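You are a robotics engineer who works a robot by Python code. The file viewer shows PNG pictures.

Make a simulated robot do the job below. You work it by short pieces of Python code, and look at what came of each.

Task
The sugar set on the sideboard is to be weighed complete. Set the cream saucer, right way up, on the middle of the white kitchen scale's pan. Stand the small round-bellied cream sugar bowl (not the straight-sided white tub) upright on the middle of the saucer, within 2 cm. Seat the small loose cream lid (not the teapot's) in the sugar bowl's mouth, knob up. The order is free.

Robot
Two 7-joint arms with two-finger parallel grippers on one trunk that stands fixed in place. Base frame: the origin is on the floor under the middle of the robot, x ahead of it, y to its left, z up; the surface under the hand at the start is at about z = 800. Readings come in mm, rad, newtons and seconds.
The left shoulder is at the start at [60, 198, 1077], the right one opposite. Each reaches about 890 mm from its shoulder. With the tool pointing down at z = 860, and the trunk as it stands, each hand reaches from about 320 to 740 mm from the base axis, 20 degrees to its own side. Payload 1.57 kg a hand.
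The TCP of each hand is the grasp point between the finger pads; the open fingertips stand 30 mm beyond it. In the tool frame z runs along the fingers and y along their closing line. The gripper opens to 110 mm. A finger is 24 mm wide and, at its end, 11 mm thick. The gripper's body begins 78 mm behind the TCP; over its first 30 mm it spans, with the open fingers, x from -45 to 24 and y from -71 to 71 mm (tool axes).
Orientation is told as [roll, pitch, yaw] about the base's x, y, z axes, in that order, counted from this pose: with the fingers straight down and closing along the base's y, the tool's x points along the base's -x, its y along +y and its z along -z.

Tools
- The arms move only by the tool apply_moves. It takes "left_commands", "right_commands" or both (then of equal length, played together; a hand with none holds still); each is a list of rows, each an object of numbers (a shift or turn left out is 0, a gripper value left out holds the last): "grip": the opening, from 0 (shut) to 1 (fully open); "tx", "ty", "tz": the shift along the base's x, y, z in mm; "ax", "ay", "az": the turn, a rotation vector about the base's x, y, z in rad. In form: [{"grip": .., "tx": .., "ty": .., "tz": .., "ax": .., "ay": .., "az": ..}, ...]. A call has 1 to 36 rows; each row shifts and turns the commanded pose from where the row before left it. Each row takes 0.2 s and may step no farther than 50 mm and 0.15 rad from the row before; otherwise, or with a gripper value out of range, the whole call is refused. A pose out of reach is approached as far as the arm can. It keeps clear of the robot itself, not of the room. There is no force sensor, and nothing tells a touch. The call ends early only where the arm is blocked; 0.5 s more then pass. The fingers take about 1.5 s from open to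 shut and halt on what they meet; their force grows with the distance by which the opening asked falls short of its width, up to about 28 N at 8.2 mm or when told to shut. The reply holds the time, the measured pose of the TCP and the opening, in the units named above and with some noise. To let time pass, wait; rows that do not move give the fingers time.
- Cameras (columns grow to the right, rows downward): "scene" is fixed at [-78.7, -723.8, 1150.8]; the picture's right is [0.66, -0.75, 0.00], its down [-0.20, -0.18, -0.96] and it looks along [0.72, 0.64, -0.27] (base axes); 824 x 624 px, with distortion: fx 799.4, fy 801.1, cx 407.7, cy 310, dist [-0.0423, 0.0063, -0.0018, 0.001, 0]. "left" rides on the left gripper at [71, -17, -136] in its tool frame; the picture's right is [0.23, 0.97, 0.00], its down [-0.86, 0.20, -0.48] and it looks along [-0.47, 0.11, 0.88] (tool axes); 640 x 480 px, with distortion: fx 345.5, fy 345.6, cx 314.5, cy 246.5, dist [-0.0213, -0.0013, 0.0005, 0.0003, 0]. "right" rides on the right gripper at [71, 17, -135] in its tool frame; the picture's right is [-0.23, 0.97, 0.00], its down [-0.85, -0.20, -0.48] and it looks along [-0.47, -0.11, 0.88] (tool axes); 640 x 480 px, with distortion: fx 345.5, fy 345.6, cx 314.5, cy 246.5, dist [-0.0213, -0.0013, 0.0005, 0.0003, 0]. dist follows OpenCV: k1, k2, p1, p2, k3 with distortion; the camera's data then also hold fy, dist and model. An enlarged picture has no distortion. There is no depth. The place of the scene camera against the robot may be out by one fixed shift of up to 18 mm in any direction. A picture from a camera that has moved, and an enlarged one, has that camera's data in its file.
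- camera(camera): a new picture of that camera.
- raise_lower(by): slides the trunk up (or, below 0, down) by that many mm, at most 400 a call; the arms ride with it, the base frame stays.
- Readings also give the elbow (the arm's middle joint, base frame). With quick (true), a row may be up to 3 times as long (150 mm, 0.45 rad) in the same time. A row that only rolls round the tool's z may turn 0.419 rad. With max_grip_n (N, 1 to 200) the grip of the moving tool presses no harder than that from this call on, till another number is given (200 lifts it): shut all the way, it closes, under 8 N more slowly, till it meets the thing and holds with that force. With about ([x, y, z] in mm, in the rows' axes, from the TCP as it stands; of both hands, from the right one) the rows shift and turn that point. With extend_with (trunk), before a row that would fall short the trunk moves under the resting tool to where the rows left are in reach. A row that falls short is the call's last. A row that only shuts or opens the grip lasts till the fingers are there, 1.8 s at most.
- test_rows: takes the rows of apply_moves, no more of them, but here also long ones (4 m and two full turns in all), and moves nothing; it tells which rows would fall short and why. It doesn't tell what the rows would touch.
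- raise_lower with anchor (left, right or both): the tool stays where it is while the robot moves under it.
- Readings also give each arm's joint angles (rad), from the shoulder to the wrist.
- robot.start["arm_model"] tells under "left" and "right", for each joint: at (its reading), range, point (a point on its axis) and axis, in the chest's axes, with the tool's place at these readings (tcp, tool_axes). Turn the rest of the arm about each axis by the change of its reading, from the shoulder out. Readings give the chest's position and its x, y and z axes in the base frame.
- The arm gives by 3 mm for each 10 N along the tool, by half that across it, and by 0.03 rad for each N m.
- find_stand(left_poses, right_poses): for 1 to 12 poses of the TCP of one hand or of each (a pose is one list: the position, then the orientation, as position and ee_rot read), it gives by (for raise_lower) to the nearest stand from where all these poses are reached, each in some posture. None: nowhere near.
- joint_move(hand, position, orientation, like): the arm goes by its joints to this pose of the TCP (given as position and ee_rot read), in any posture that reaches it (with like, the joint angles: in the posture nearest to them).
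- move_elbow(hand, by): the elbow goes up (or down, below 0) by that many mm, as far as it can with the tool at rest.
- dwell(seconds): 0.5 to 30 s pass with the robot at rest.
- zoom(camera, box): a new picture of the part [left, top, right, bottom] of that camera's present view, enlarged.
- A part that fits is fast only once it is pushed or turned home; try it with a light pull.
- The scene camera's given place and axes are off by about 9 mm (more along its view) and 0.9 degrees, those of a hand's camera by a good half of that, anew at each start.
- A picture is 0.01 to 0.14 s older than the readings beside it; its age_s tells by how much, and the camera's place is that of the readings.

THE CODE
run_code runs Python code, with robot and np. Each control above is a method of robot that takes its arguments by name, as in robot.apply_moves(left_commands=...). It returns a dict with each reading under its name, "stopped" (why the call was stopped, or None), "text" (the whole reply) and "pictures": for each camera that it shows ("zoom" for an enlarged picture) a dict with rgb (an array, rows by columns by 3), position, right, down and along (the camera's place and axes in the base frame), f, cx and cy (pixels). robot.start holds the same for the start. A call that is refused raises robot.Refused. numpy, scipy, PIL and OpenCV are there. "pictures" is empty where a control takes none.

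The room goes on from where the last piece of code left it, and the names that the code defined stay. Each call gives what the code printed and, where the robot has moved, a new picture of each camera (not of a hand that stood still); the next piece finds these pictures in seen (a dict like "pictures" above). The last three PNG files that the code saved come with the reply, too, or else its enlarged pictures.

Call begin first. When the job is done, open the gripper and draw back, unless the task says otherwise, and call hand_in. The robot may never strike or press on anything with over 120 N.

Request:
begin()

```text
The code runs in /workdir/runs/start0.
time_s: 0.0
left_position: [527.3, 179.2, 1064.7]
left_ee_rot: [0.001, 0.001, 0.0]
left_width: 110.0
left_joint angles: [-0.641, 0.417, -0.574, 1.499, -0.131, 1.323, 0.136]
left_elbow: [195.2, 216.5, 1359.1]
right_position: [493.8, -243.3, 1019.3]
right_ee_rot: [0.001, 0.001, 0.0]
right_width: 110.2
right_joint angles: [-0.086, 0.248, -0.04, 1.728, -0.365, 1.206, 0.185]
right_elbow: [168.8, -289.5, 1351.4]
trunk travel left (down, up): [-525.0, 65.0]
chest position: [1.3, 0.5, 1076.0]
chest axes: [[1.0, -0.0004, -0.0017], [0.0004, 1.0, 0.0002], [0.0017, -0.0002, 1.0]]
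at 0 s; pictures: scene, right, left
```

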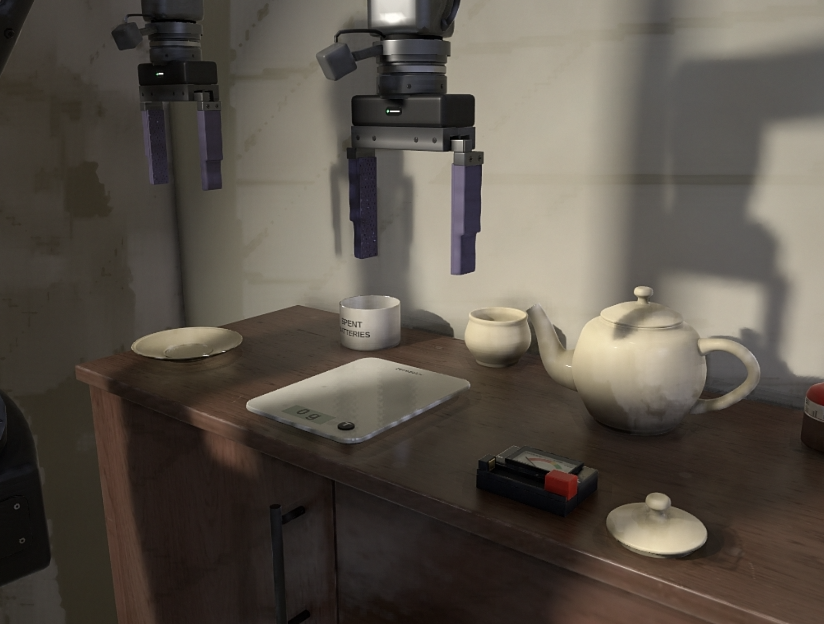

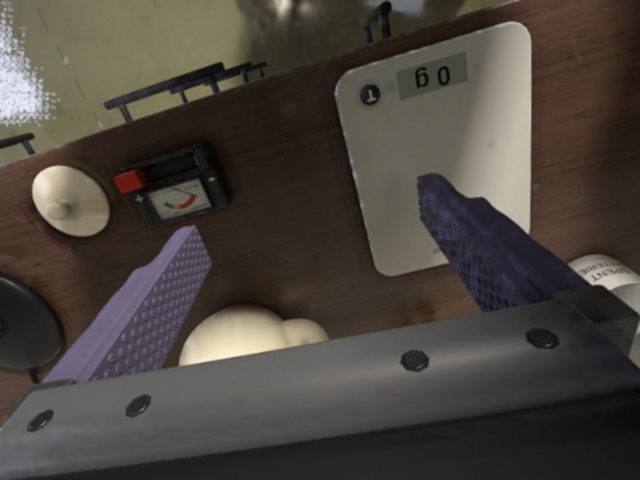

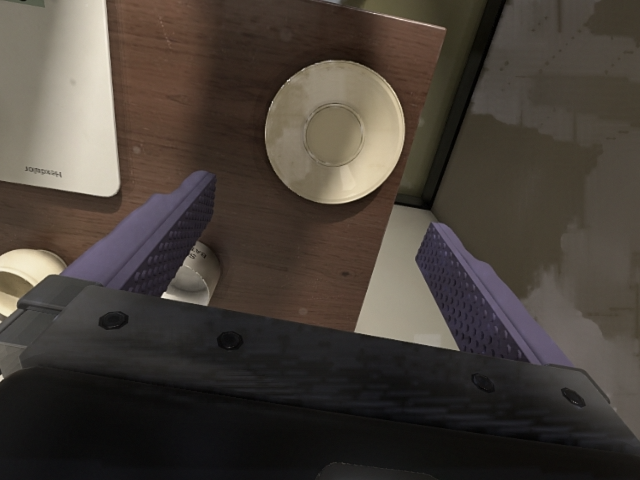

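```python
import numpy as np, cv2
from PIL import Image
np.set_printoptions(precision=3, suppress=True)
print(robot.start.keys())
for k,p in robot.start['pictures'].items():
    print(k,{a:(b if a!='rgb' else b.shape) for a,b in p.items()})
print(robot.start['arm_model'])
print(robot.start['text'])
def sv(p,name):
    Image.fromarray(p['rgb']).save(name)
z=robot.zoom(camera='scene',box=[110,280,290,400]); sv(z['pictures']['zoom'],'a.png'); Z1=z['pictures']['zoom']
z=robot.zoom(camera='scene',box=[420,270,580,390]); sv(z['pictures']['zoom'],'b.png'); Z2=z['pictures']['zoom']
z=robot.zoom(camera='scene',box=[580,460,740,580]); sv(z['pictures']['zoom'],'c.png'); Z3=z['pictures']['zoom']
print({a:(b if a!='rgb' else b.shape) for a,b in Z3.items()})
```

```text
dict_keys(['stopped', 'text', 'time_s', 'left_position', 'left_ee_rot', 'left_width', 'left_joint angles', 'left_elbow', 'right_position', 'right_ee_rot', 'right_width', 'right_joint angles', 'right_elbow', 'trunk travel left (down, up)', 'chest position', 'chest axes', 'pictures', 'arm_model'])
scene {'position': array([ -78.7, -723.8, 1150.8]), 'right': array([ 0.662, -0.75 ,  0.   ]), 'down': array([-0.202, -0.179, -0.963]), 'along': array([ 0.722,  0.637, -0.27 ]), 'f': 799.4, 'cx': 407.7, 'cy': 310.0, 'fy': 801.1, 'dist': array([-0.042,  0.006, -0.002,  0.001,  0.   ]), 'model': 'radial', 'age_s': 0.097, 'rgb': (624, 824, 3)}
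right {'position': array([ 422.5, -227.3, 1155.9]), 'right': array([0.226, 0.974, 0.001]), 'down': array([ 0.855, -0.199,  0.478]), 'along': array([ 0.466, -0.107, -0.878]), 'f': 345.5, 'cx': 314.5, 'cy': 246.5, 'fy': 345.6, 'dist': array([-0.021, -0.001,  0.001,  0.   ,  0.   ]), 'model': 'radial', 'age_s': 0.101, 'rgb': (480, 640, 3)}
left {'position': array([ 455.5,  162.4, 1200.2]), 'right': array([-0.227,  0.974, -0.001]), 'down': array([0.856, 0.2  , 0.478]), 'along': array([ 0.466,  0.108, -0.878]), 'f': 345.5, 'cx': 314.5, 'cy': 246.5, 'fy': 345.6, 'dist': array([-0.021, -0.001,  0.001,  0.   ,  0.   ]), 'model': 'radial', 'age_s': 0.106, 'rgb': (480, 640, 3)}
{'left': {'at': [-0.64001, 0.41696, -0.57404, 1.50011, -0.13073, 1.32244, 0.13596], 'range': [[-2.25147, 2.25147], [-1.46608, 2.05949], [-2.56563, 2.56563], [0.03491, 2.56563], [-2.86234, 2.86234], [-1.41372, 1.41372], [-3.00197, 3.00197]], 'point': [[58.4, 143.7, -150.3], [58.1, 198.7, 0.3], [88.0, 206.7, 87.4], [191.6, 220.4, 279.4], [303.9, 209.7, 288.1], [522.8, 179.7, 232.8], [523.1, 179.7, 162.8]], 'axis': [[-0.0016, 0.3431, 0.9393], [0.5977, 0.7534, -0.2742], [-0.3232, -0.0866, -0.9424], [0.1034, 0.9866, -0.1261], [-0.9612, 0.1318, 0.2425], [0.1359, 0.9907, 0.0003], [-0.0034, 0.0002, 1.0]], 'slides': [False, False, False, False, False, False, False], 'tcp': [523.7, 179.7, -10.2], 'tool_axes': [[-1.0, 0.0003, -0.0034], [0.0003, 1.0, -0.0002], [0.0034, -0.0002, -1.0]]}, 'right': {'at': [-0.0857, 0.24696, -0.03962, 1.72805, -0.36477, 1.20655, 0.18553], 'range': [[-2.25147, 2.25147], [-1.46608, 2.05949], [-2.56563, 2.56563], [0.03491, 2.56563], [-2.86234, 2.86234], [-1.41372, 1.41372], [-3.00197, 3.00197]], 'point': [[58.4, -143.2, -150.2], [58.1, -198.2, 0.4], [80.5, -227.0, 85.3], [167.6, -289.9, 275.6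], [280.3, -281.9, 269.2], [489.7, -242.8, 188.5], [489.9, -242.8, 118.5]], 'axis': [[0.0016, 0.3427, -0.9395], [-0.0861, 0.936, 0.3413], [0.242, -0.3126, 0.9185], [-0.0479, 0.9417, 0.3331], [0.9193, 0.172, -0.3541], [-0.1841, 0.9829, -0.0005], [0.0024, -0.0001, -1.0]], 'slides': [False, False, False, False, False, False, False], 'tcp': [490.3, -242.8, -54.5], 'tool_axes': [[-1.0, 0.0004, -0.0024], [0.0004, 1.0, -0.0001], [0.0024, -0.0001, -1.0]]}}
time_s: 0.0
left_position: [527.3, 179.2, 1064.7]
left_ee_rot: [0.001, 0.001, 0.0]
left_width: 110.0
left_joint angles: [-0.641, 0.417, -0.574, 1.499, -0.131, 1.323, 0.136]
left_elbow: [195.2, 216.5, 1359.1]
right_position: [493.8, -243.3, 1019.3]
right_ee_rot: [0.001, 0.001, 0.0]
right_width: 110.2
right_joint angles: [-0.086, 0.248, -0.04, 1.728, -0.365, 1.206, 0.185]
right_elbow: [168.8, -289.5, 1351.4]
trunk travel left (down, up): [-525.0, 65.0]
chest position: [1.3, 0.5, 1076.0]
chest axes: [[1.0, -0.0004, -0.0017], [0.0004, 1.0, 0.0002], [0.0017, -0.0002, 1.0]]
{'position': array([ -78.7, -723.8, 1150.8]), 'right': array([ 0.662, -0.75 ,  0.   ]), 'down': array([-0.202, -0.179, -0.963]), 'along': array([ 0.722,  0.637, -0.27 ]), 'f': 4031.9, 'cx': -871.8, 'cy': -755.2, 'age_s': 0.097, 'rgb': (626, 824, 3)}
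at 0 s; pictures: a.png, b.png, c.png
```

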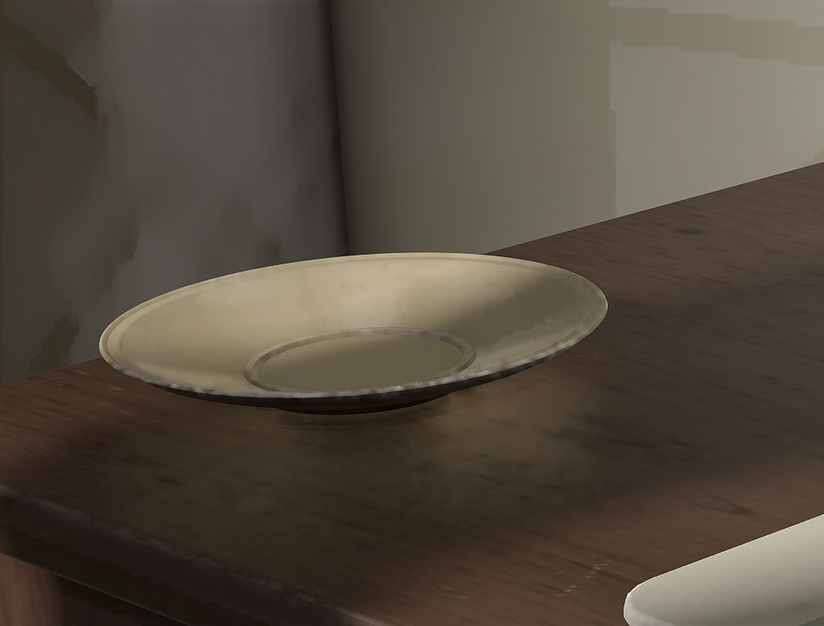

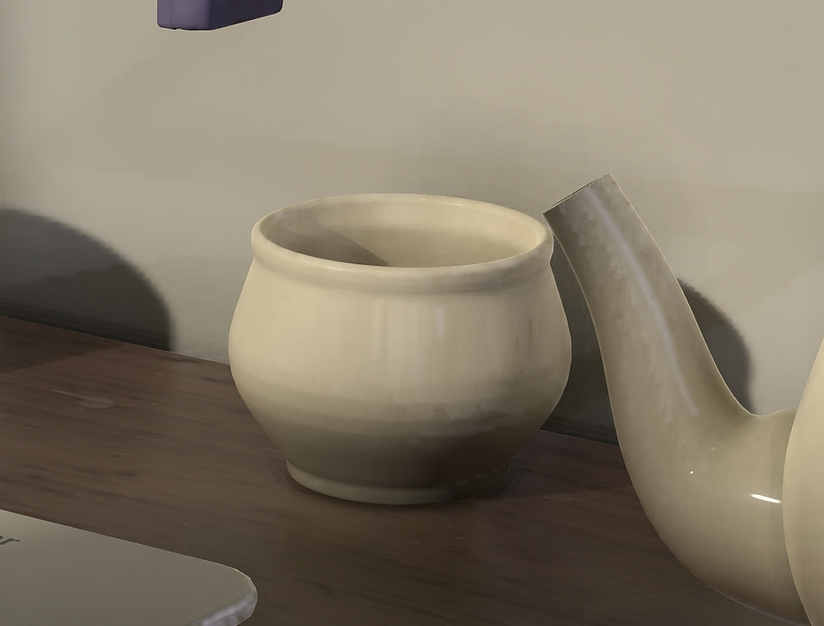

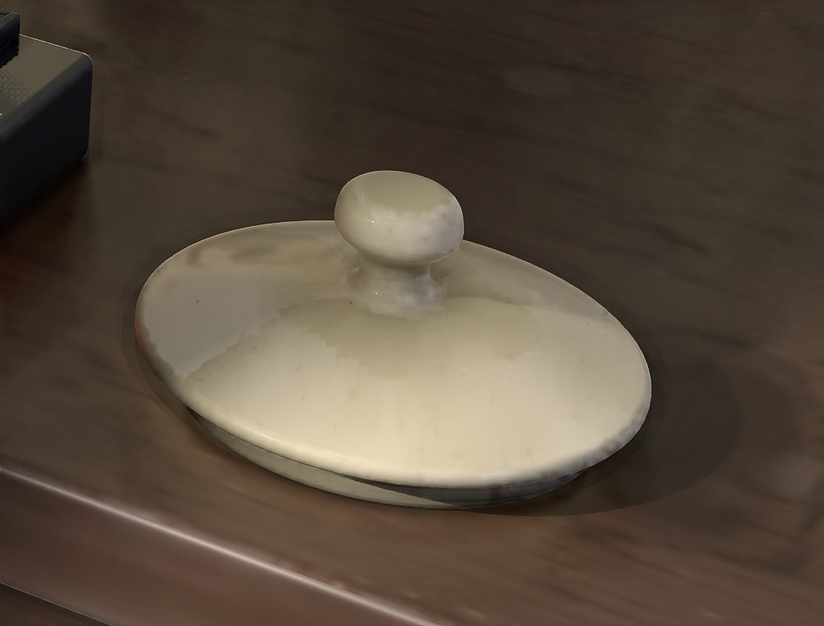

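```python
from scipy.spatial.transform import Rotation as Rot
from scipy.optimize import least_squares
def Kd(p):
    K=np.array([[p['f'],0,p['cx']],[0,p.get('fy',p['f']),p['cy']],[0,0,1.]])
    d=np.array(p.get('dist',np.zeros(5)),float)
    return K,d
def Rc(p):
    R=np.array([p['right'],p['down'],p['along']],float).T
    U,_,V=np.linalg.svd(R); return U@V
def ray(p,uv):
    K,d=Kd(p)
    n=cv2.undistortPoints(np.array(uv,float).reshape(-1,1,2),K,d).reshape(-1,2)
    r=np.c_[n,np.ones(len(n))]@Rc(p).T
    r/=np.linalg.norm(r,axis=1)[:,None]
    return r if np.ndim(uv)>1 else r[0]
def onz(p,uv,z):
    r=ray(p,uv); o=np.array(p['position'],float)
    t=(z-o[2])/r[...,2]
    return o+r*np.asarray(t)[...,None]
def proj(p,X):
    K,d=Kd(p); X=np.array(X,float)
    Xc=(X.reshape(-1,3)-p['position'])@Rc(p)
    uv,_=cv2.projectPoints(Xc.reshape(-1,1,3),np.zeros(3),np.zeros(3),K,d)
    uv=uv.reshape(-1,2)
    return uv if X.ndim>1 else uv[0]
def tri(obs):
    A=np.zeros((3,3));b=np.zeros(3)
    for p,uv in obs:
        r=ray(p,uv);M=np.eye(3)-np.outer(r,r);A+=M;b+=M@p['position']
    X=np.linalg.solve(A,b)
    return X,[round(float(np.linalg.norm(np.cross(X-p['position'],ray(p,uv)))),1) for p,uv in obs]
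S0=robot.start['pictures']
s,r,l=S0['scene'],S0['right'],S0['left']
print('button',tri([(s,(346,426)),(r,(370,95))]))
print('knob',tri([(s,(657,499)),(r,(57,210))]))
print('corner',tri([(s,(76,367)),(l,(445,29))]))
print('saucer c',tri([(Z1,(360,362)),(l,(333,134))]))
print('dark spot',tri([(Z1,(686,231)),(l,(345,274))]))
print('red',tri([(s,(562,478)),(r,(130,180))]))
```

```text
button (array([ 455.888, -177.992,  813.255]), [8.6, 8.6])
knob (array([ 486.387, -499.265,  838.338]), [7.8, 7.8])
corner (array([391.721, 290.096, 781.884]), [5.5, 5.5])
saucer c (array([517.104, 203.123, 795.351]), [7.4, 7.4])
dark spot (array([697.445, 269.095, 787.491]), [10.0, 10.0])
red (array([ 476.64 , -418.194,  832.017]), [7.4, 7.4])
at 0 s; pictures: none, as the robot has not moved
```

```python
zt=795
print('table corner',onz(l,(445,29),zt),'left edge',onz(l,(355,330),zt),'front',onz(l,(310,0),zt))
print('front r',onz(r,(0,165),zt),onz(r,(520,3),zt))
print('floor corner',onz(l,(430,208),0),onz(l,(500,0),0),onz(l,(395,204),0))
for n,uv in dict(a=(265,130),b=(405,130),c=(335,60),d=(335,204)).items(): print('saucer',onz(l,uv,zt+20))
for uv in [(333,75),(530,15),(378,279),(530,250)]: print('scale',onz(r,uv,zt+20))
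print('scale scene',[onz(s,uv,zt+25) for uv in [(243,405),(350,441),(474,383),(370,355)]])
print('bowl',onz(Z2,(400,470),zt+10),'tub',onz(s,(370,340),zt+10),'teapot',onz(s,(640,415),zt+10))
print('back edge',onz(s,(300,305),zt+10),onz(s,(800,406),zt+10))
print('lid',onz(r,(70,201),zt+12), onz(r,(35,190),zt+10), onz(r,(108,215),zt+10))
z=robot.zoom(camera='left',box=[235,50,445,210]); sv(z['pictures']['zoom'],'a.png'); ZL0=z['pictures']['zoom']
z=robot.zoom(camera='scene',box=[230,330,490,460]); sv(z['pictures']['zoom'],'b.png'); Z4=z['pictures']['zoom']
```

```text
table corner [398.402 283.118 795.   ] left edge [798.414 305.864 795.   ] front [406.009 145.937 795.   ]
front r [ 440.276 -577.626  795.   ] [418.959 -42.011 795.   ]
floor corner [833.809 692.372   0.   ] [180.585 646.776   0.   ] [848.684 559.484   0.   ]
saucer [532.797 125.344 815.   ]
saucer [498.499 271.999 815.   ]
saucer [451.066 181.721 815.   ]
saucer [597.993 220.262 815.   ]
scale [ 438.144 -213.674  815.   ]
scale [429.628 -43.729 815.   ]
scale [ 663.238 -205.55   815.   ]
scale [663.525 -30.711 815.   ]
scale scene [array([403.804, -60.291, 820.   ]), array([ 416.881, -211.411,  820.   ]), array([ 622.605, -206.805,  820.   ]), array([614.822, -46.968, 820.   ])]
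bowl [ 740.311 -157.737  805.   ] tub [693.335  29.245 805.   ] teapot [ 695.488 -379.263  805.   ]
back edge [751.912 245.699 805.   ] [ 837.74  -505.324  805.   ]
lid [ 492.715 -515.422  807.   ] [ 472.84  -547.645  805.   ] [ 517.896 -484.389  805.   ]
at 0 s; pictures: a.png, b.png
```

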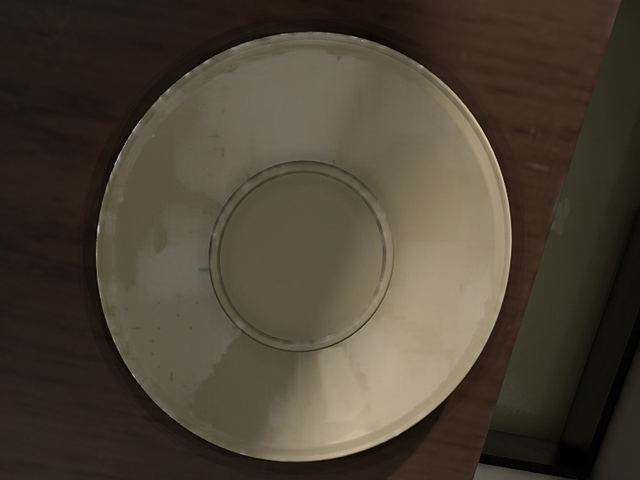

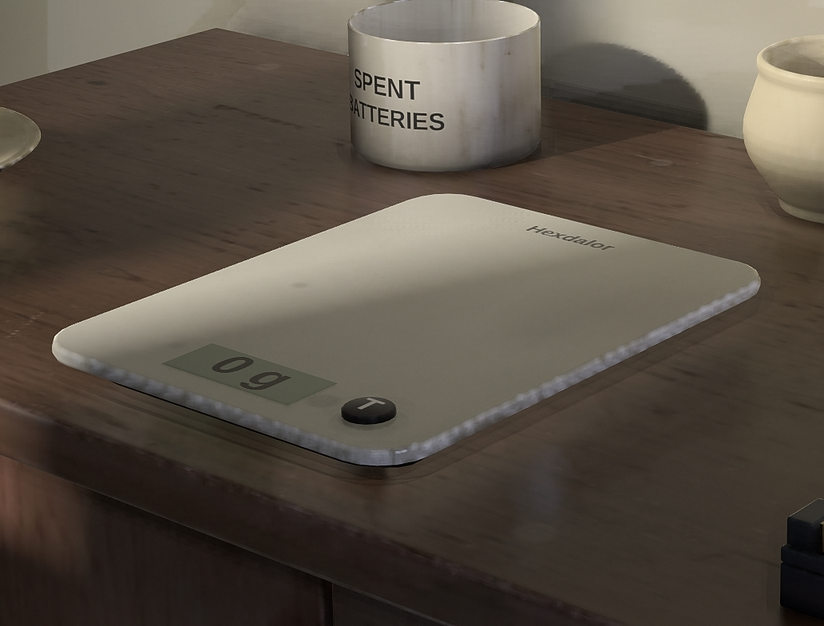

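```python
R0=np.diag([-1.,1,-1])
def e2R(e): return Rot.from_euler('xyz',e).as_matrix()@R0
def R2e(R): return Rot.from_matrix(R@R0.T).as_euler('xyz')
ST={k:v for k,v in robot.start.items() if k!='pictures'}
def upd(res):
    for k,v in res.items():
        if k!='pictures': ST[k]=v
    if res.get('stopped'): print('STOPPED',res['stopped'])
    return res
def pose(h): return np.array(ST[h+'_position'],float), e2R(ST[h+'_ee_rot'])
def mkrows(p0,Ra,p1,Rb,step=40,astep=0.12,grip=None):
    d=np.array(p1,float)-p0; rv=Rot.from_matrix(Rb@Ra.T).as_rotvec()
    n=int(max(1,np.ceil(np.linalg.norm(d)/step),np.ceil(np.linalg.norm(rv)/astep)))
    rows=[]
    for i in range(n):
        row=dict(tx=d[0]/n,ty=d[1]/n,tz=d[2]/n,ax=rv[0]/n,ay=rv[1]/n,az=rv[2]/n)
        row={k:float(v) for k,v in row.items()}
        if grip is not None: row['grip']=grip
        rows.append(row)
    return rows
def go(h,p1,Rb=None,step=40,astep=0.12,grip=None,test=False,**kw):
    p0,Ra=pose(h)
    if Rb is None: Rb=Ra
    elif np.ndim(Rb)==1: Rb=e2R(Rb)
    rows=mkrows(p0,Ra,p1,Rb,step,astep,grip)
    if test: return robot.test_rows(**{h+'_commands':rows[:36]})
    for i in range(0,len(rows),36):
        res=upd(robot.apply_moves(**{h+'_commands':rows[i:i+36]},**kw))
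        if res.get('stopped'): print(res['text']); break
    return res
def rel(h,d,step=40,grip=None,**kw):
    rows=mkrows(np.zeros(3),np.eye(3),d,np.eye(3),step,0.1,grip)
    for i in range(0,len(rows),36):
        res=upd(robot.apply_moves(**{h+'_commands':rows[i:i+36]},**kw))
        if res.get('stopped'): print(res['text']); break
    return res
def show(h): print(h,ST[h+'_position'],ST[h+'_ee_rot'],'w',ST[h+'_width'],'q',ST[h+'_joint angles'],'elb',ST[h+'_elbow'],'chest',ST['chest position'])
VIEWS=[]
def snap(h,tag=''):
    res=robot.camera(camera=h)
    p=res['pictures'][h]
    if h!='scene':
        p['hand']=h
    p['tag']=tag
    VIEWS.append(p)
    return p
res=go('left',[480,100,1040],[0,0,0]); print(res['text']); print(res['pictures'].keys())
c=robot.camera(camera='left'); print(c['text'], c.keys())
```

```text
time_s: 1.7
left_position: [477.8, 100.9, 1040.1]
left_ee_rot: [0.001, 0.002, 0.0]
left_width: 110.0
left_joint angles: [-0.803, 0.363, -0.524, 1.717, -0.166, 1.216, 0.363]
left_elbow: [170.0, 211.2, 1368.1]
right_position: [493.9, -243.2, 1019.7]
right_ee_rot: [0.001, 0.001, 0.0]
right_width: 110.2
right_joint angles: [-0.086, 0.248, -0.04, 1.726, -0.365, 1.21, 0.185]
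right_elbow: [168.8, -289.5, 1351.4]
left joints allow a turn about the tool's z of: [3.491, -3.316]
trunk travel left (down, up): [-525.0, 65.0]
chest position: [1.1, 0.4, 1076.0]
chest axes: [[1.0, 0.0, -0.0016], [0.0, 1.0, 0.0004], [0.0016, -0.0004, 1.0]]
dict_keys([])
taken dict_keys(['stopped', 'text', 'taken', 'pictures'])
at 2 s; pictures: scene, left
```

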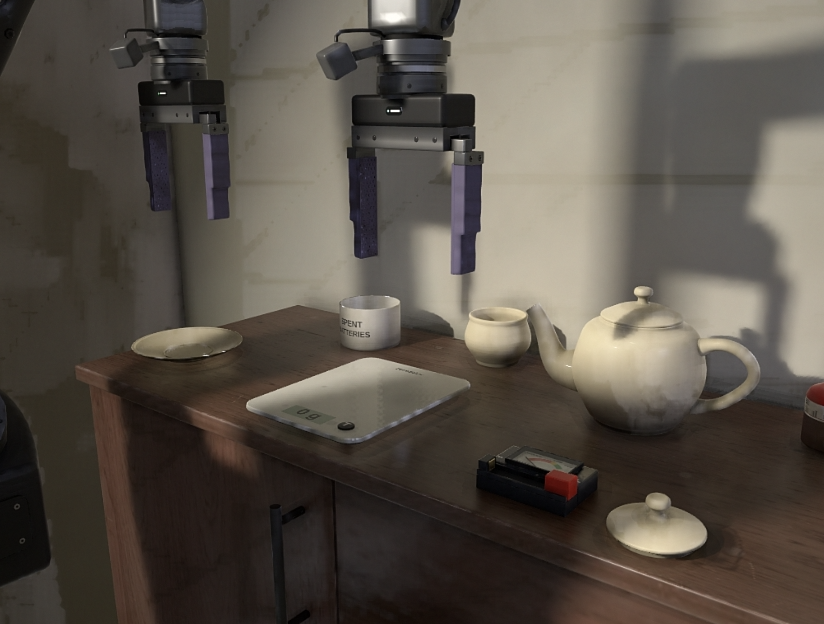

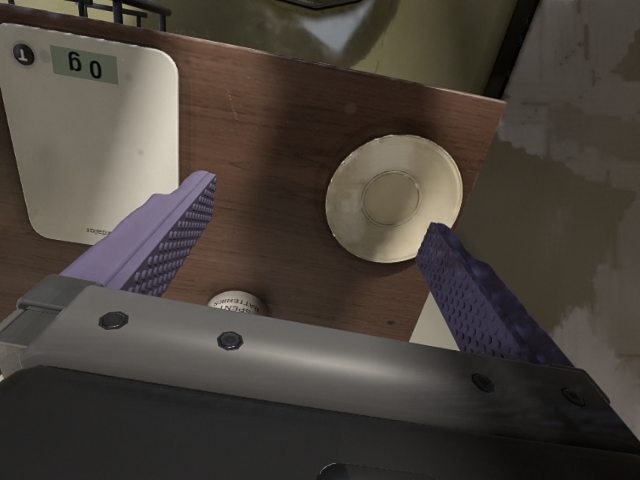

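```python
def settle(t=0.5): return upd(robot.dwell(seconds=t))
def view(h,p,e,tag=''):
    go(h,p,e); settle(); v=snap(h,tag); v['tcp']=pose(h); show(h); return v
settle(); show('left'); v=snap('left'); v['tcp']=pose('left')
for p,e in [([560,120,1000],[0,0,0.5]),([520,200,960],[0,0.15,-0.5]),([480,60,980],[0.3,-0.1,0]),([560,40,1030],[0,-0.2,-0.3]),([500,230,980],[-0.35,0,0.2]),([500,150,930],[0,0,0])]:
    t=go('left',p,e,test=True)
    print(t['text'][:200])
    view('left',p,e)
def mont(vs,name,cols=3,sc=1.0):
    ims=[cv2.resize(v['rgb'],None,fx=sc,fy=sc,interpolation=cv2.INTER_AREA) for v in vs]
    while len(ims)%cols: ims.append(np.zeros_like(ims[0]))
    Image.fromarray(np.vstack([np.hstack(ims[i:i+cols]) for i in range(0,len(ims),cols)])).save(name)
mont(VIEWS[1:],'a.png',3,0.75)
```

```text
left [477.9, 100.9, 1040.1] [0.001, 0.002, 0.0] w 110.0 q [-0.803, 0.363, -0.524, 1.716, -0.166, 1.216, 0.363] elb [170.0, 211.2, 1368.1] chest [1.1, 0.4, 1076.0]
every row is in reach
left [560.4, 119.0, 1000.9] [-0.005, -0.007, 0.501] w 110.0 q [-0.663, 0.634, -0.586, 1.447, -0.014, 1.196, 0.667] elb [233.8, 172.0, 1334.5] chest [1.4, 0.3, 1076.0]
every row is in reach
left [519.5, 200.9, 960.6] [0.002, 0.153, -0.504] w 110.0 q [-0.428, 0.557, -0.417, 1.573, -0.211, 1.222, -0.34] elb [240.0, 216.3, 1326.2] chest [1.4, 0.5, 1076.0]
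every row is in reach
left [481.4, 59.6, 979.4] [0.3, -0.099, 0.002] w 110.0 q [-0.986, 0.604, -0.553, 1.745, -0.351, 1.119, 0.675] elb [183.3, 132.0, 1350.4] chest [1.2, -0.7, 1076.5]
every row is in reach
left [560.3, 38.9, 1030.0] [0.002, -0.201, -0.292] w 110.0 q [-0.71, 0.531, -0.389, 1.543, -0.171, 1.028, 0.134] elb [212.1, 180.6, 1344.6] chest [1.4, -0.5, 1076.5]
every row is in reach
left [499.2, 230.2, 980.9] [-0.353, -0.001, 0.191] w 110.0 q [-0.276, 0.281, -0.489, 1.803, 0.164, 1.026, -0.096] elb [178.1, 282.8, 1350.0] chest [1.9, 0.5, 1075.9]
every row is in reach
left [501.1, 150.5, 930.3] [-0.003, -0.002, 0.003] w 110.0 q [-0.599, 0.492, -0.518, 1.826, -0.134, 0.923, 0.215] elb [214.1, 209.4, 1346.3] chest [2.1, 0.1, 1076.0]
at 15 s; pictures: scene, left, a.png
```

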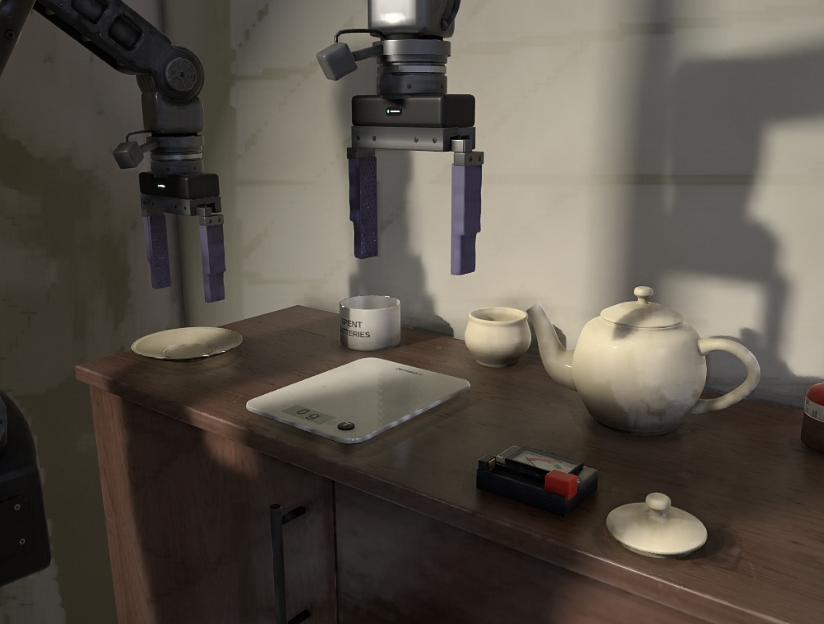

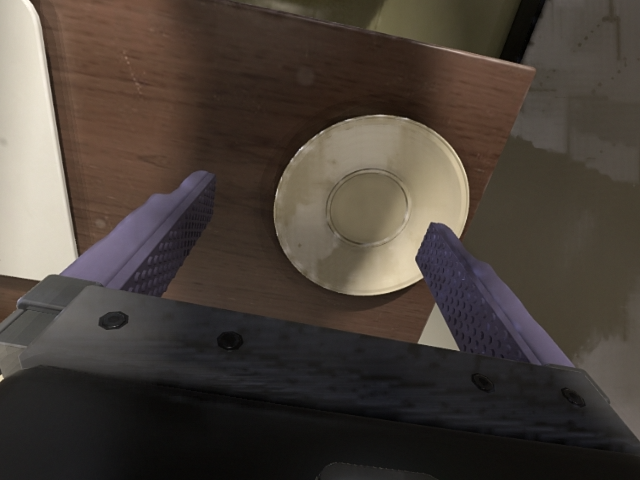

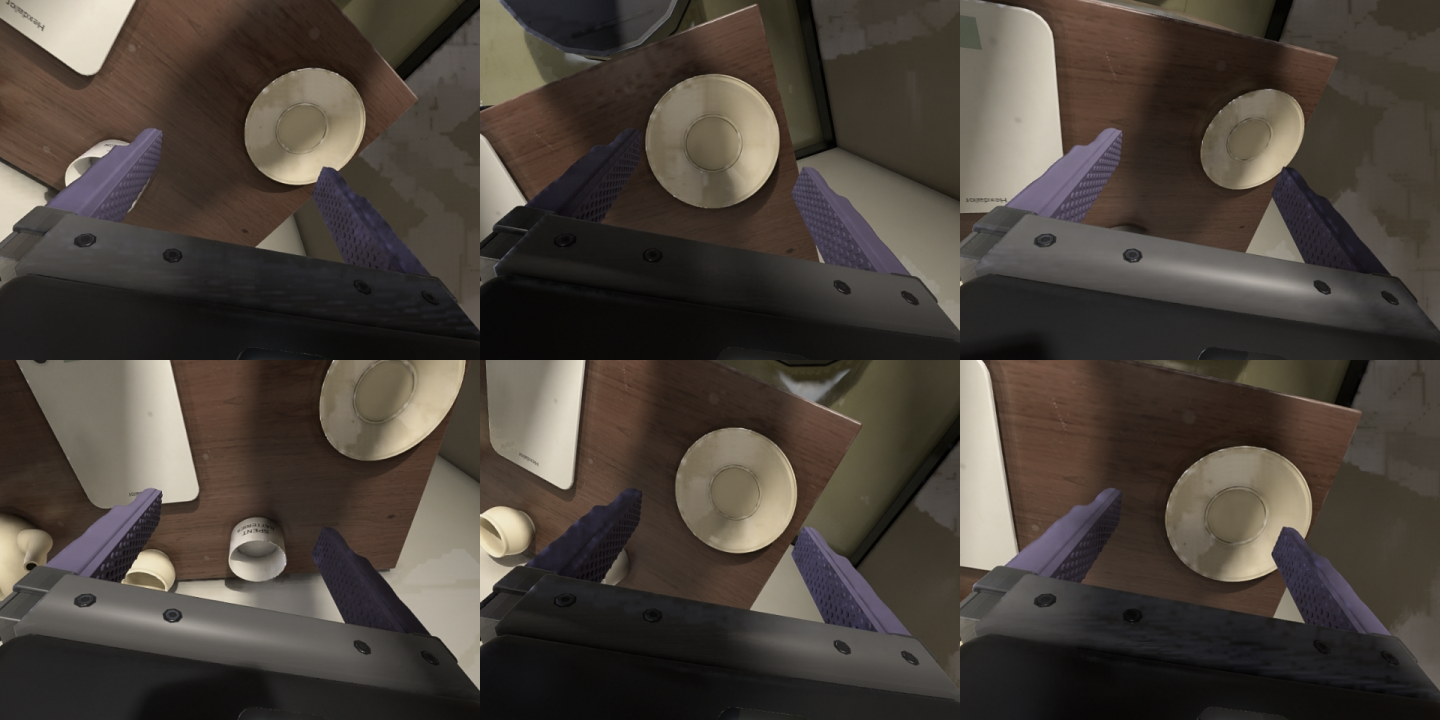

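```python
CAL={'left':np.zeros(6),'right':np.zeros(6),'scene':np.zeros(6)}
def cal(p,d=None):
    h=p.get('hand','scene')
    if d is None: d=CAL[h]
    R=Rc(p); q=dict(p)
    q['position']=np.array(p['position'],float)+R@d[:3]
    R2=R@Rot.from_rotvec(d[3:]).as_matrix()
    q['right'],q['down'],q['along']=R2.T
    return q
def gmask(h):
    m=np.ones((480,640),np.uint8)
    if h=='left':
        cv2.fillPoly(m,[np.array([(0,290),(55,265),(150,188),(195,165),(222,168),(222,225),(175,295),(445,340),(408,258),(428,215),(455,222),(500,262),(580,360),(640,380),(640,480),(0,480)])],0)
    else:
        cv2.fillPoly(m,[np.array([(0,400),(40,372),(130,262),(180,218),(202,222),(220,262),(185,355),(470,305),(412,215),(412,170),(440,166),(490,192),(600,275),(640,290),(640,480),(0,480)])],0)
    return m
def ortho(p,z,x0,x1,y0,y1,res=1.0):
    xs=np.arange(x0,x1,res); ys=np.arange(y0,y1,res)
    X,Y=np.meshgrid(xs,ys,indexing='ij')
    P=np.c_[X.ravel(),Y.ravel(),np.full(X.size,float(z))]
    Xc=(P-p['position'])@Rc(p); K,d=Kd(p)
    zc=np.maximum(Xc[:,2],1e-3); x=Xc[:,0]/zc; y=Xc[:,1]/zc; r2=x*x+y*y
    f=1+d[0]*r2+d[1]*r2*r2
    u=K[0,0]*(x*f+2*d[2]*x*y+d[3]*(r2+2*x*x))+K[0,2]; v=K[1,1]*(y*f+d[2]*(r2+2*y*y)+2*d[3]*x*y)+K[1,2]
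    u[r2>3]=-100
    u=u.reshape(X.shape).astype(np.float32); v=v.reshape(X.shape).astype(np.float32)
    im=cv2.remap(p['rgb'],u,v,cv2.INTER_CUBIC)
    m0=gmask(p['hand']) if ('hand' in p and 'dist' in p) else np.ones(p['rgb'].shape[:2],np.uint8)
    m=cv2.remap(m0,u,v,cv2.INTER_NEAREST)
    return im,m
def woodmask(im,m):
    f=cv2.GaussianBlur(im.astype(np.float32),(0,0),1.0)
    w=(f[...,0]>1.17*f[...,1])&(m>0)
    return cv2.erode(w.astype(np.uint8),np.ones((5,5),np.uint8))
def hp(im):
    g=np.log(im.astype(np.float32).mean(2)+8)
    return cv2.GaussianBlur(g,(0,0),0.9)-cv2.GaussianBlur(g,(0,0),4)
def matches(vs,z,box,sr=10,hw=18,st=20,thr=0.6):
    O=[ortho(cal(v),z,*box) for v in vs]; H=[hp(o[0]) for o in O]; W=[woodmask(*o) for o in O]
    out=[]
    for i in range(len(vs)):
      for j in range(i+1,len(vs)):
        for a in range(hw+sr,H[i].shape[0]-hw-sr-1,st):
          for b in range(hw+sr,H[i].shape[1]-hw-sr-1,st):
            if not W[i][a-hw:a+hw+1,b-hw:b+hw+1].all() or not W[j][a-hw:a+hw+1,b-hw:b+hw+1].all(): continue
            c=cv2.matchTemplate(H[j][a-hw-sr:a+hw+sr+1,b-hw-sr:b+hw+sr+1],H[i][a-hw:a+hw+1,b-hw:b+hw+1],cv2.TM_CCOEFF_NORMED)
            k=np.unravel_index(c.argmax(),c.shape)
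            if c[k]<thr or min(k)==0 or max(k)==2*sr: continue
            da=k[0]-sr+0.5*(c[k[0]-1,k[1]]-c[k[0]+1,k[1]])/(c[k[0]-1,k[1]]-2*c[k]+c[k[0]+1,k[1]])
            db=k[1]-sr+0.5*(c[k[0],k[1]-1]-c[k[0],k[1]+1])/(c[k[0],k[1]-1]-2*c[k]+c[k[0],k[1]+1])
            out.append((i,j,proj(cal(vs[i]),[box[0]+a,box[2]+b,z]),proj(cal(vs[j]),[box[0]+a+da,box[2]+b+db,z]),c[k]))
    return out,O
l['hand']='left'; r['hand']='right'
VL=[l]+VIEWS[:7]
M,O=matches(VL,795,(380,800,-100,330))
print(len(M))
def fitcal(vs,M,z0,hands):
    pairs={}
    for i,j,a,b,c in M: pairs.setdefault((i,j),[]).append((a,b))
    pairs={k:(np.array([x[0] for x in v]),np.array([x[1] for x in v])) for k,v in pairs.items()}
    def f(x):
        D={h:x[1+6*k:7+6*k]*[1,1,1,.001,.001,.001] for k,h in enumerate(hands)}
        C=[cal(v,D[v.get('hand','scene')]) for v in vs]
        rr=[(onz(C[i],A,x[0])-onz(C[j],B,x[0]))[:,:2].ravel() for (i,j),(A,B) in pairs.items()]
        return np.concatenate(rr+[x[1:]/5.])
    sol=least_squares(f,np.r_[z0,np.zeros(6*len(hands))],loss='soft_l1',f_scale=0.5)
    print('z',sol.x[0],'cal',sol.x[1:].reshape(-1,6),'med res',np.median(abs(sol.fun)),np.percentile(abs(sol.fun),90))
    for k,h in enumerate(hands): CAL[h]=sol.x[1+6*k:7+6*k]*[1,1,1,.001,.001,.001]
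    return sol.x[0]
zt=fitcal(VL,M,795,['left'])
M,O=matches(VL,zt,(380,800,-100,330),sr=5); print(len(M))
zt=fitcal(VL,M,zt,['left'])
mont([{'rgb':o[0]*o[1][...,None]} for o in O],'a.png',4,0.9)
```

```text
1067
z 799.0076569356556 cal [[-5.356  2.202  1.158  5.988  8.341  0.171]] med res 0.4741487423419244 1.753661418560398
947
z 798.9584665564711 cal [[-5.517  2.337  1.243  6.541  8.864  0.099]] med res 0.4848804207095725 1.7612177129932325
at 15 s; pictures: a.png
```

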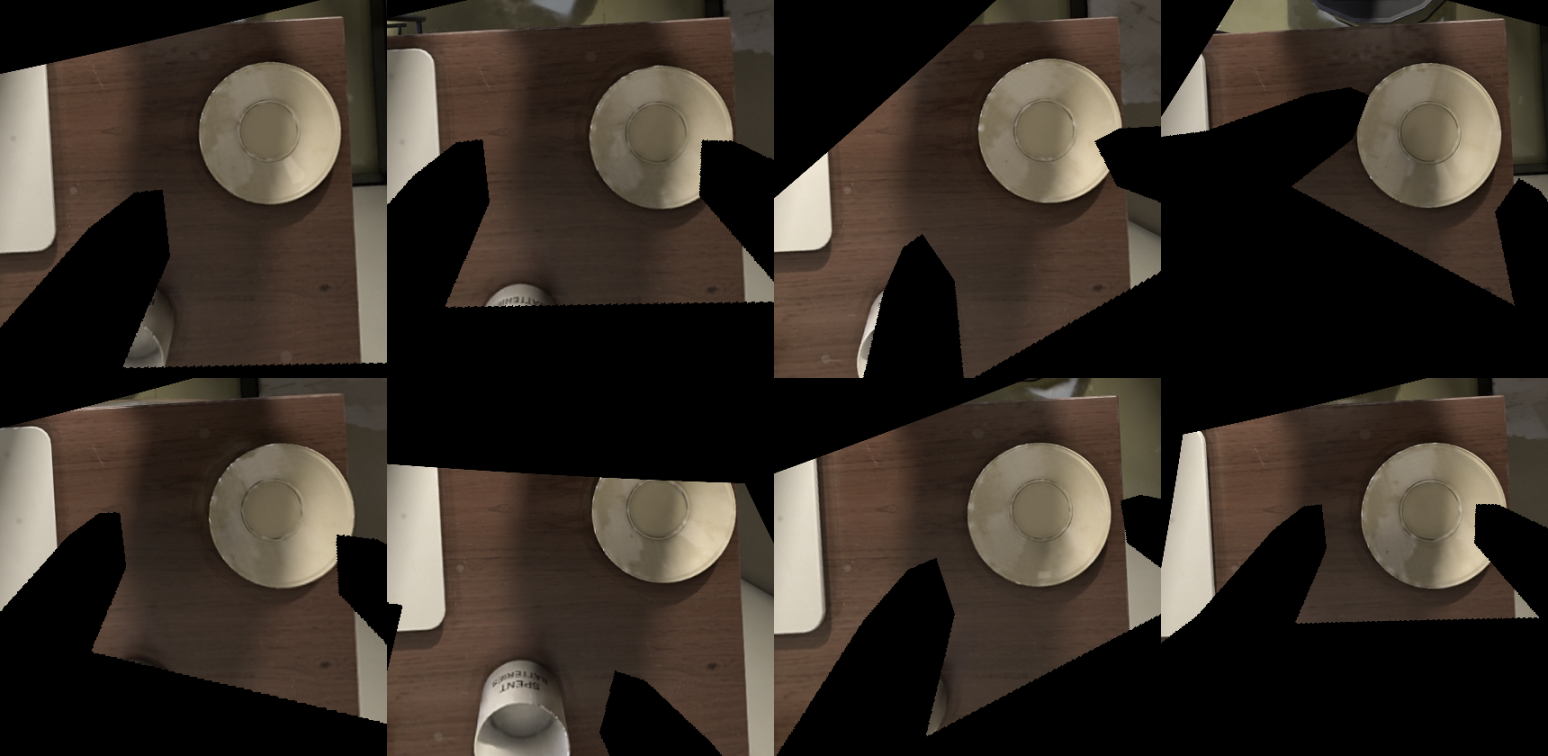

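```python
from scipy.ndimage import map_coordinates
def circ(c,rad,n=90,a0=0,a1=2*np.pi,tilt=(0,0)):
    a=np.linspace(a0,a1,n,endpoint=False)
    x=rad*np.cos(a);y=rad*np.sin(a)
    return np.c_[c[0]+x,c[1]+y,c[2]+tilt[0]*x+tilt[1]*y]
def edgepts(p,uv,sr=5,sign=-1,minstr=4,mask=None):
    g=cv2.GaussianBlur(p['rgb'].astype(np.float32)[...,1],(0,0),0.7)
    t=np.roll(uv,-1,0)-np.roll(uv,1,0); n=np.c_[t[:,1],-t[:,0]]; n/=np.linalg.norm(n,axis=1)[:,None]
    if np.mean(np.sum(n*(uv-uv.mean(0)),1))<0: n=-n
    ss=np.arange(-sr,sr+.01,0.25); out=[]
    H,W=g.shape
    for q,nn in zip(uv,n):
        if not(sr+2<q[0]<W-sr-2 and sr+2<q[1]<H-sr-2): continue
        if mask is not None and not mask[int(q[1]),int(q[0])]: continue
        P=q+ss[:,None]*nn
        v=map_coordinates(g,[P[:,1],P[:,0]],order=1); d=np.gradient(v,ss)
        d=abs(d) if sign==0 else d*sign
        k=d.argmax()
        if d[k]>minstr and 0<k<len(ss)-1: out.append(P[k])
    return np.array(out)
def fitcirc(vs,x0,srs=(7,3,2),sign=-1,usemask=True,minstr=4):
    x=np.array(x0,float); C=[cal(v) for v in vs]
    for sr in srs:
        E=[edgepts(c,proj(c,circ(x[:3],x[3])),sr,sign,minstr,gmask(c['hand']) if (usemask and 'hand' in c and 'dist' in c) else None) for c in C]
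        def f(x): return np.concatenate([np.linalg.norm(onz(c,e,x[2])[:,:2]-x[:2],axis=1)-x[3] for c,e in zip(C,E) if len(e)>2])
        sol=least_squares(f,x,loss='soft_l1',f_scale=0.4); x=sol.x
    print('circle',x,'res',np.median(abs(sol.fun)),len(sol.fun))
    for c,e in zip(C,E):
        if len(e)>10:
            P=onz(c,e,x[2])[:,:2]
            s_=least_squares(lambda y:np.linalg.norm(P-y[:2],axis=1)-y[2],x[[0,1,3]],loss='soft_l1',f_scale=0.4); print('   ',s_.x,len(e))
    return x
SAU=fitcirc(VL,[525,198,818,75])
WELL=fitcirc(VL,[525,198,806,33],srs=(3,2,2),sign=0)
# fingertip check
v=VIEWS[6]; c=cal(v); p0,Ra=v['tcp']
im=cv2.resize(v['rgb'],None,fx=2,fy=2,interpolation=cv2.INTER_CUBIC)
for sy in(-1,1):
  for x in(-12,12):
    for y in(55,66):
        X=p0+Ra@[x,sy*y,30]
        cv2.circle(im,tuple(np.round(proj(c,X)*2+.5).astype(int)),2,(255,0,0),-1)
        cv2.circle(im,tuple(np.round(proj(v,X)*2+.5).astype(int)),2,(0,255,0),-1)
for q in proj(c,circ(SAU[:3],SAU[3])): cv2.circle(im,tuple(np.round(q*2+.5).astype(int)),1,(255,0,0),-1)
Image.fromarray(im[200:700,300:1000]).resize((1400,1000)).save('a.png')
```

```text
circle [524.161 197.417 819.813  74.835] res 0.41484677671548553 614
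    [523.695 197.336  74.85 ] 90
    [525.352 197.369  75.321] 77
    [523.872 197.773  75.011] 81
    [525.491 197.778  74.796] 59
    [523.163 197.492  74.912] 81
    [523.249 197.325  75.357] 57
    [524.249 197.529  74.569] 90
    [524.583 197.366  74.708] 79
circle [525.651 198.917 802.096  33.566] res 0.6594309777426375 544
    [525.83  198.895  33.381] 78
    [525.291 197.777  33.479] 47
    [525.645 199.019  33.722] 83
    [526.299 199.279  33.452] 62
    [525.325 198.972  33.92 ] 77
    [525.522 198.89   33.627] 64
    [525.776 198.726  33.631] 77
    [525.513 198.761  33.329] 56
at 15 s; pictures: a.png
```

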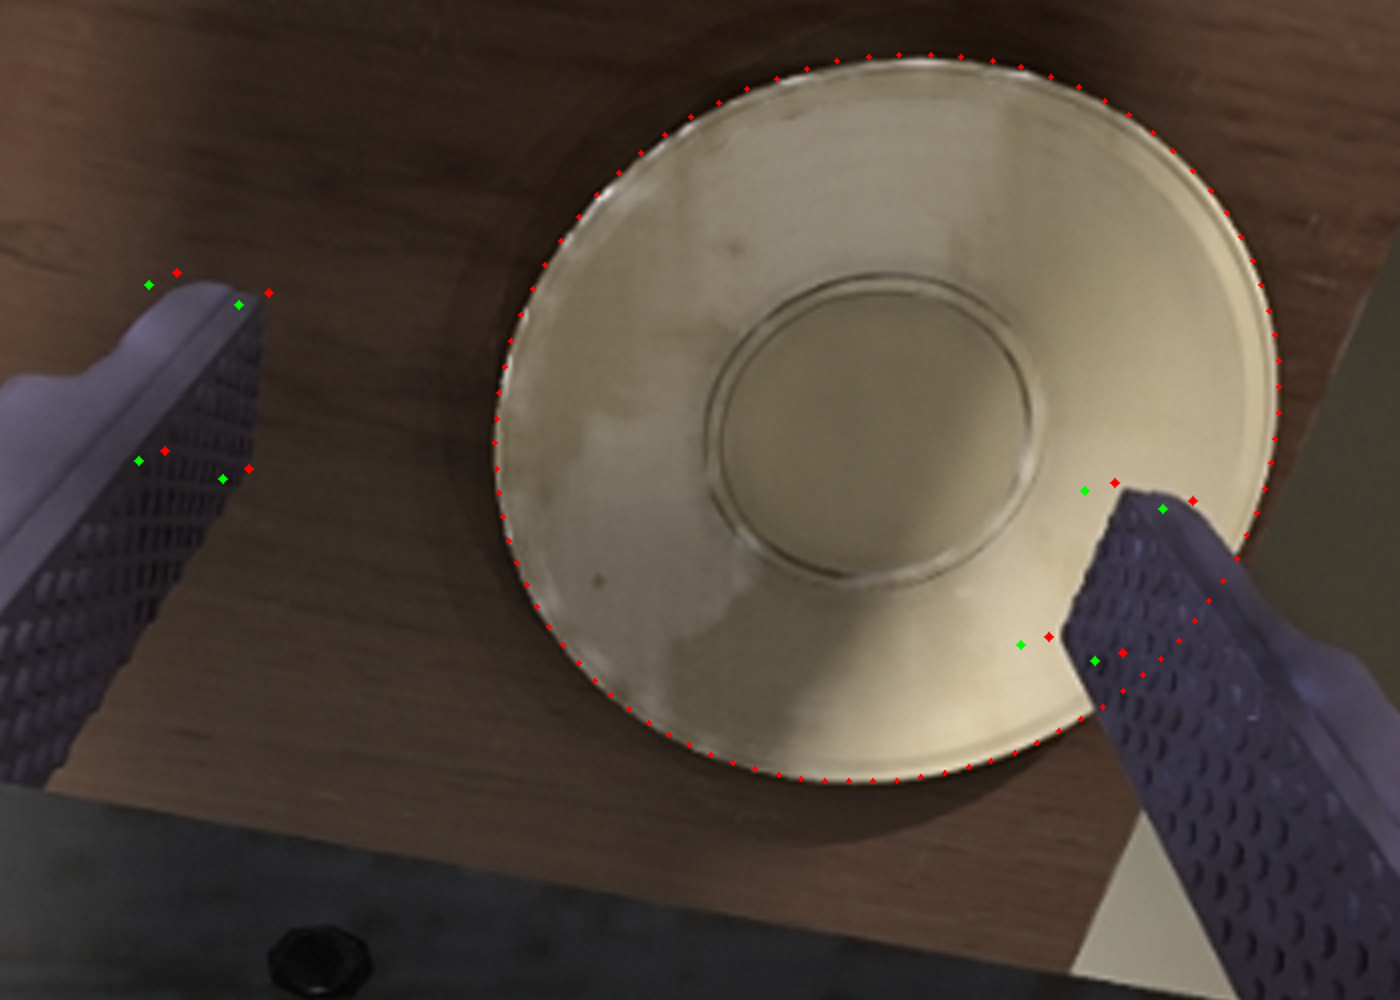

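```python
n0=len(VIEWS)
go('left',[500,200,1000],[0,0,0])
for p,e in [([530,-130,1010],[0,0,0.2]),([640,-130,1010],[0,-0.15,0.0]),([600,-180,1030],[0.1,-0.25,0.6]),([520,-200,1000],[0.25,0.05,-0.4]),([500,-380,1010],[-0.25,0.1,0.0]),([480,-480,980],[0,0,-0.5]),([470,-430,960],[-0.1,0,0.4]),([500,-300,980],[0,0.15,0])]:
    t=go('right',p,e,test=True)
    print(t['text'][:200])
    view('right',p,e)
VR=[r]+VIEWS[n0:]
mont(VIEWS[n0:],'a.png',3,0.75)
```

```text
every row is in reach
right [527.1, -129.1, 1010.6] [-0.004, -0.002, 0.203] w 110.2 q [-0.225, 0.454, 0.052, 1.583, -0.387, 1.225, 0.225] elb [221.9, -251.6, 1334.6] chest [2.2, 0.5, 1076.0]
every row is in reach
right [643.9, -128.9, 1009.6] [0.005, -0.148, -0.003] w 110.2 q [-0.223, 0.712, 0.0, 1.168, -0.394, 1.213, 0.332] elb [284.9, -223.3, 1292.2] chest [2.4, 0.5, 1076.0]
every row is in reach
right [597.6, -180.8, 1030.9] [0.098, -0.254, 0.601] w 110.2 q [0.072, 0.469, 0.183, 1.417, -0.241, 1.129, -0.466] elb [232.9, -293.9, 1318.1] chest [2.2, 0.2, 1076.0]
every row is in reach
right [519.6, -202.0, 1001.2] [0.246, 0.053, -0.404] w 110.2 q [0.01, 0.307, 0.005, 1.703, -0.119, 1.082, 0.447] elb [187.8, -296.0, 1341.6] chest [2.1, 0.2, 1076.0]
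every row is in reach
right [500.4, -378.9, 1009.7] [-0.246, 0.102, -0.002] w 110.2 q [0.037, 0.346, -0.105, 1.567, -0.592, 1.307, 0.051] elb [199.3, -300.0, 1331.6] chest [2.1, -0.0, 1076.0]
every row is in reach
right [479.6, -480.1, 980.0] [0.0, 0.0, -0.496] w 110.2 q [0.312, 0.339, -0.204, 1.477, -0.26, 1.173, 0.082] elb [187.8, -339.8, 1323.5] chest [2.1, -0.5, 1076.5]
every row is in reach
right [470.8, -428.2, 961.7] [-0.098, 0.0, 0.399] w 110.2 q [0.283, 0.229, -0.093, 1.754, -0.445, 0.998, -0.564] elb [160.3, -327.0, 1339.0] chest [2.0, -0.4, 1076.5]
every row is in reach
right [499.3, -300.7, 979.5] [-0.005, 0.154, 0.0] w 110.2 q [0.059, 0.405, -0.049, 1.571, -0.358, 1.306, 0.042] elb [212.9, -301.4, 1327.6] chest [2.2, -0.1, 1076.5]
at 34 s; pictures: scene, right, left, a.png
```

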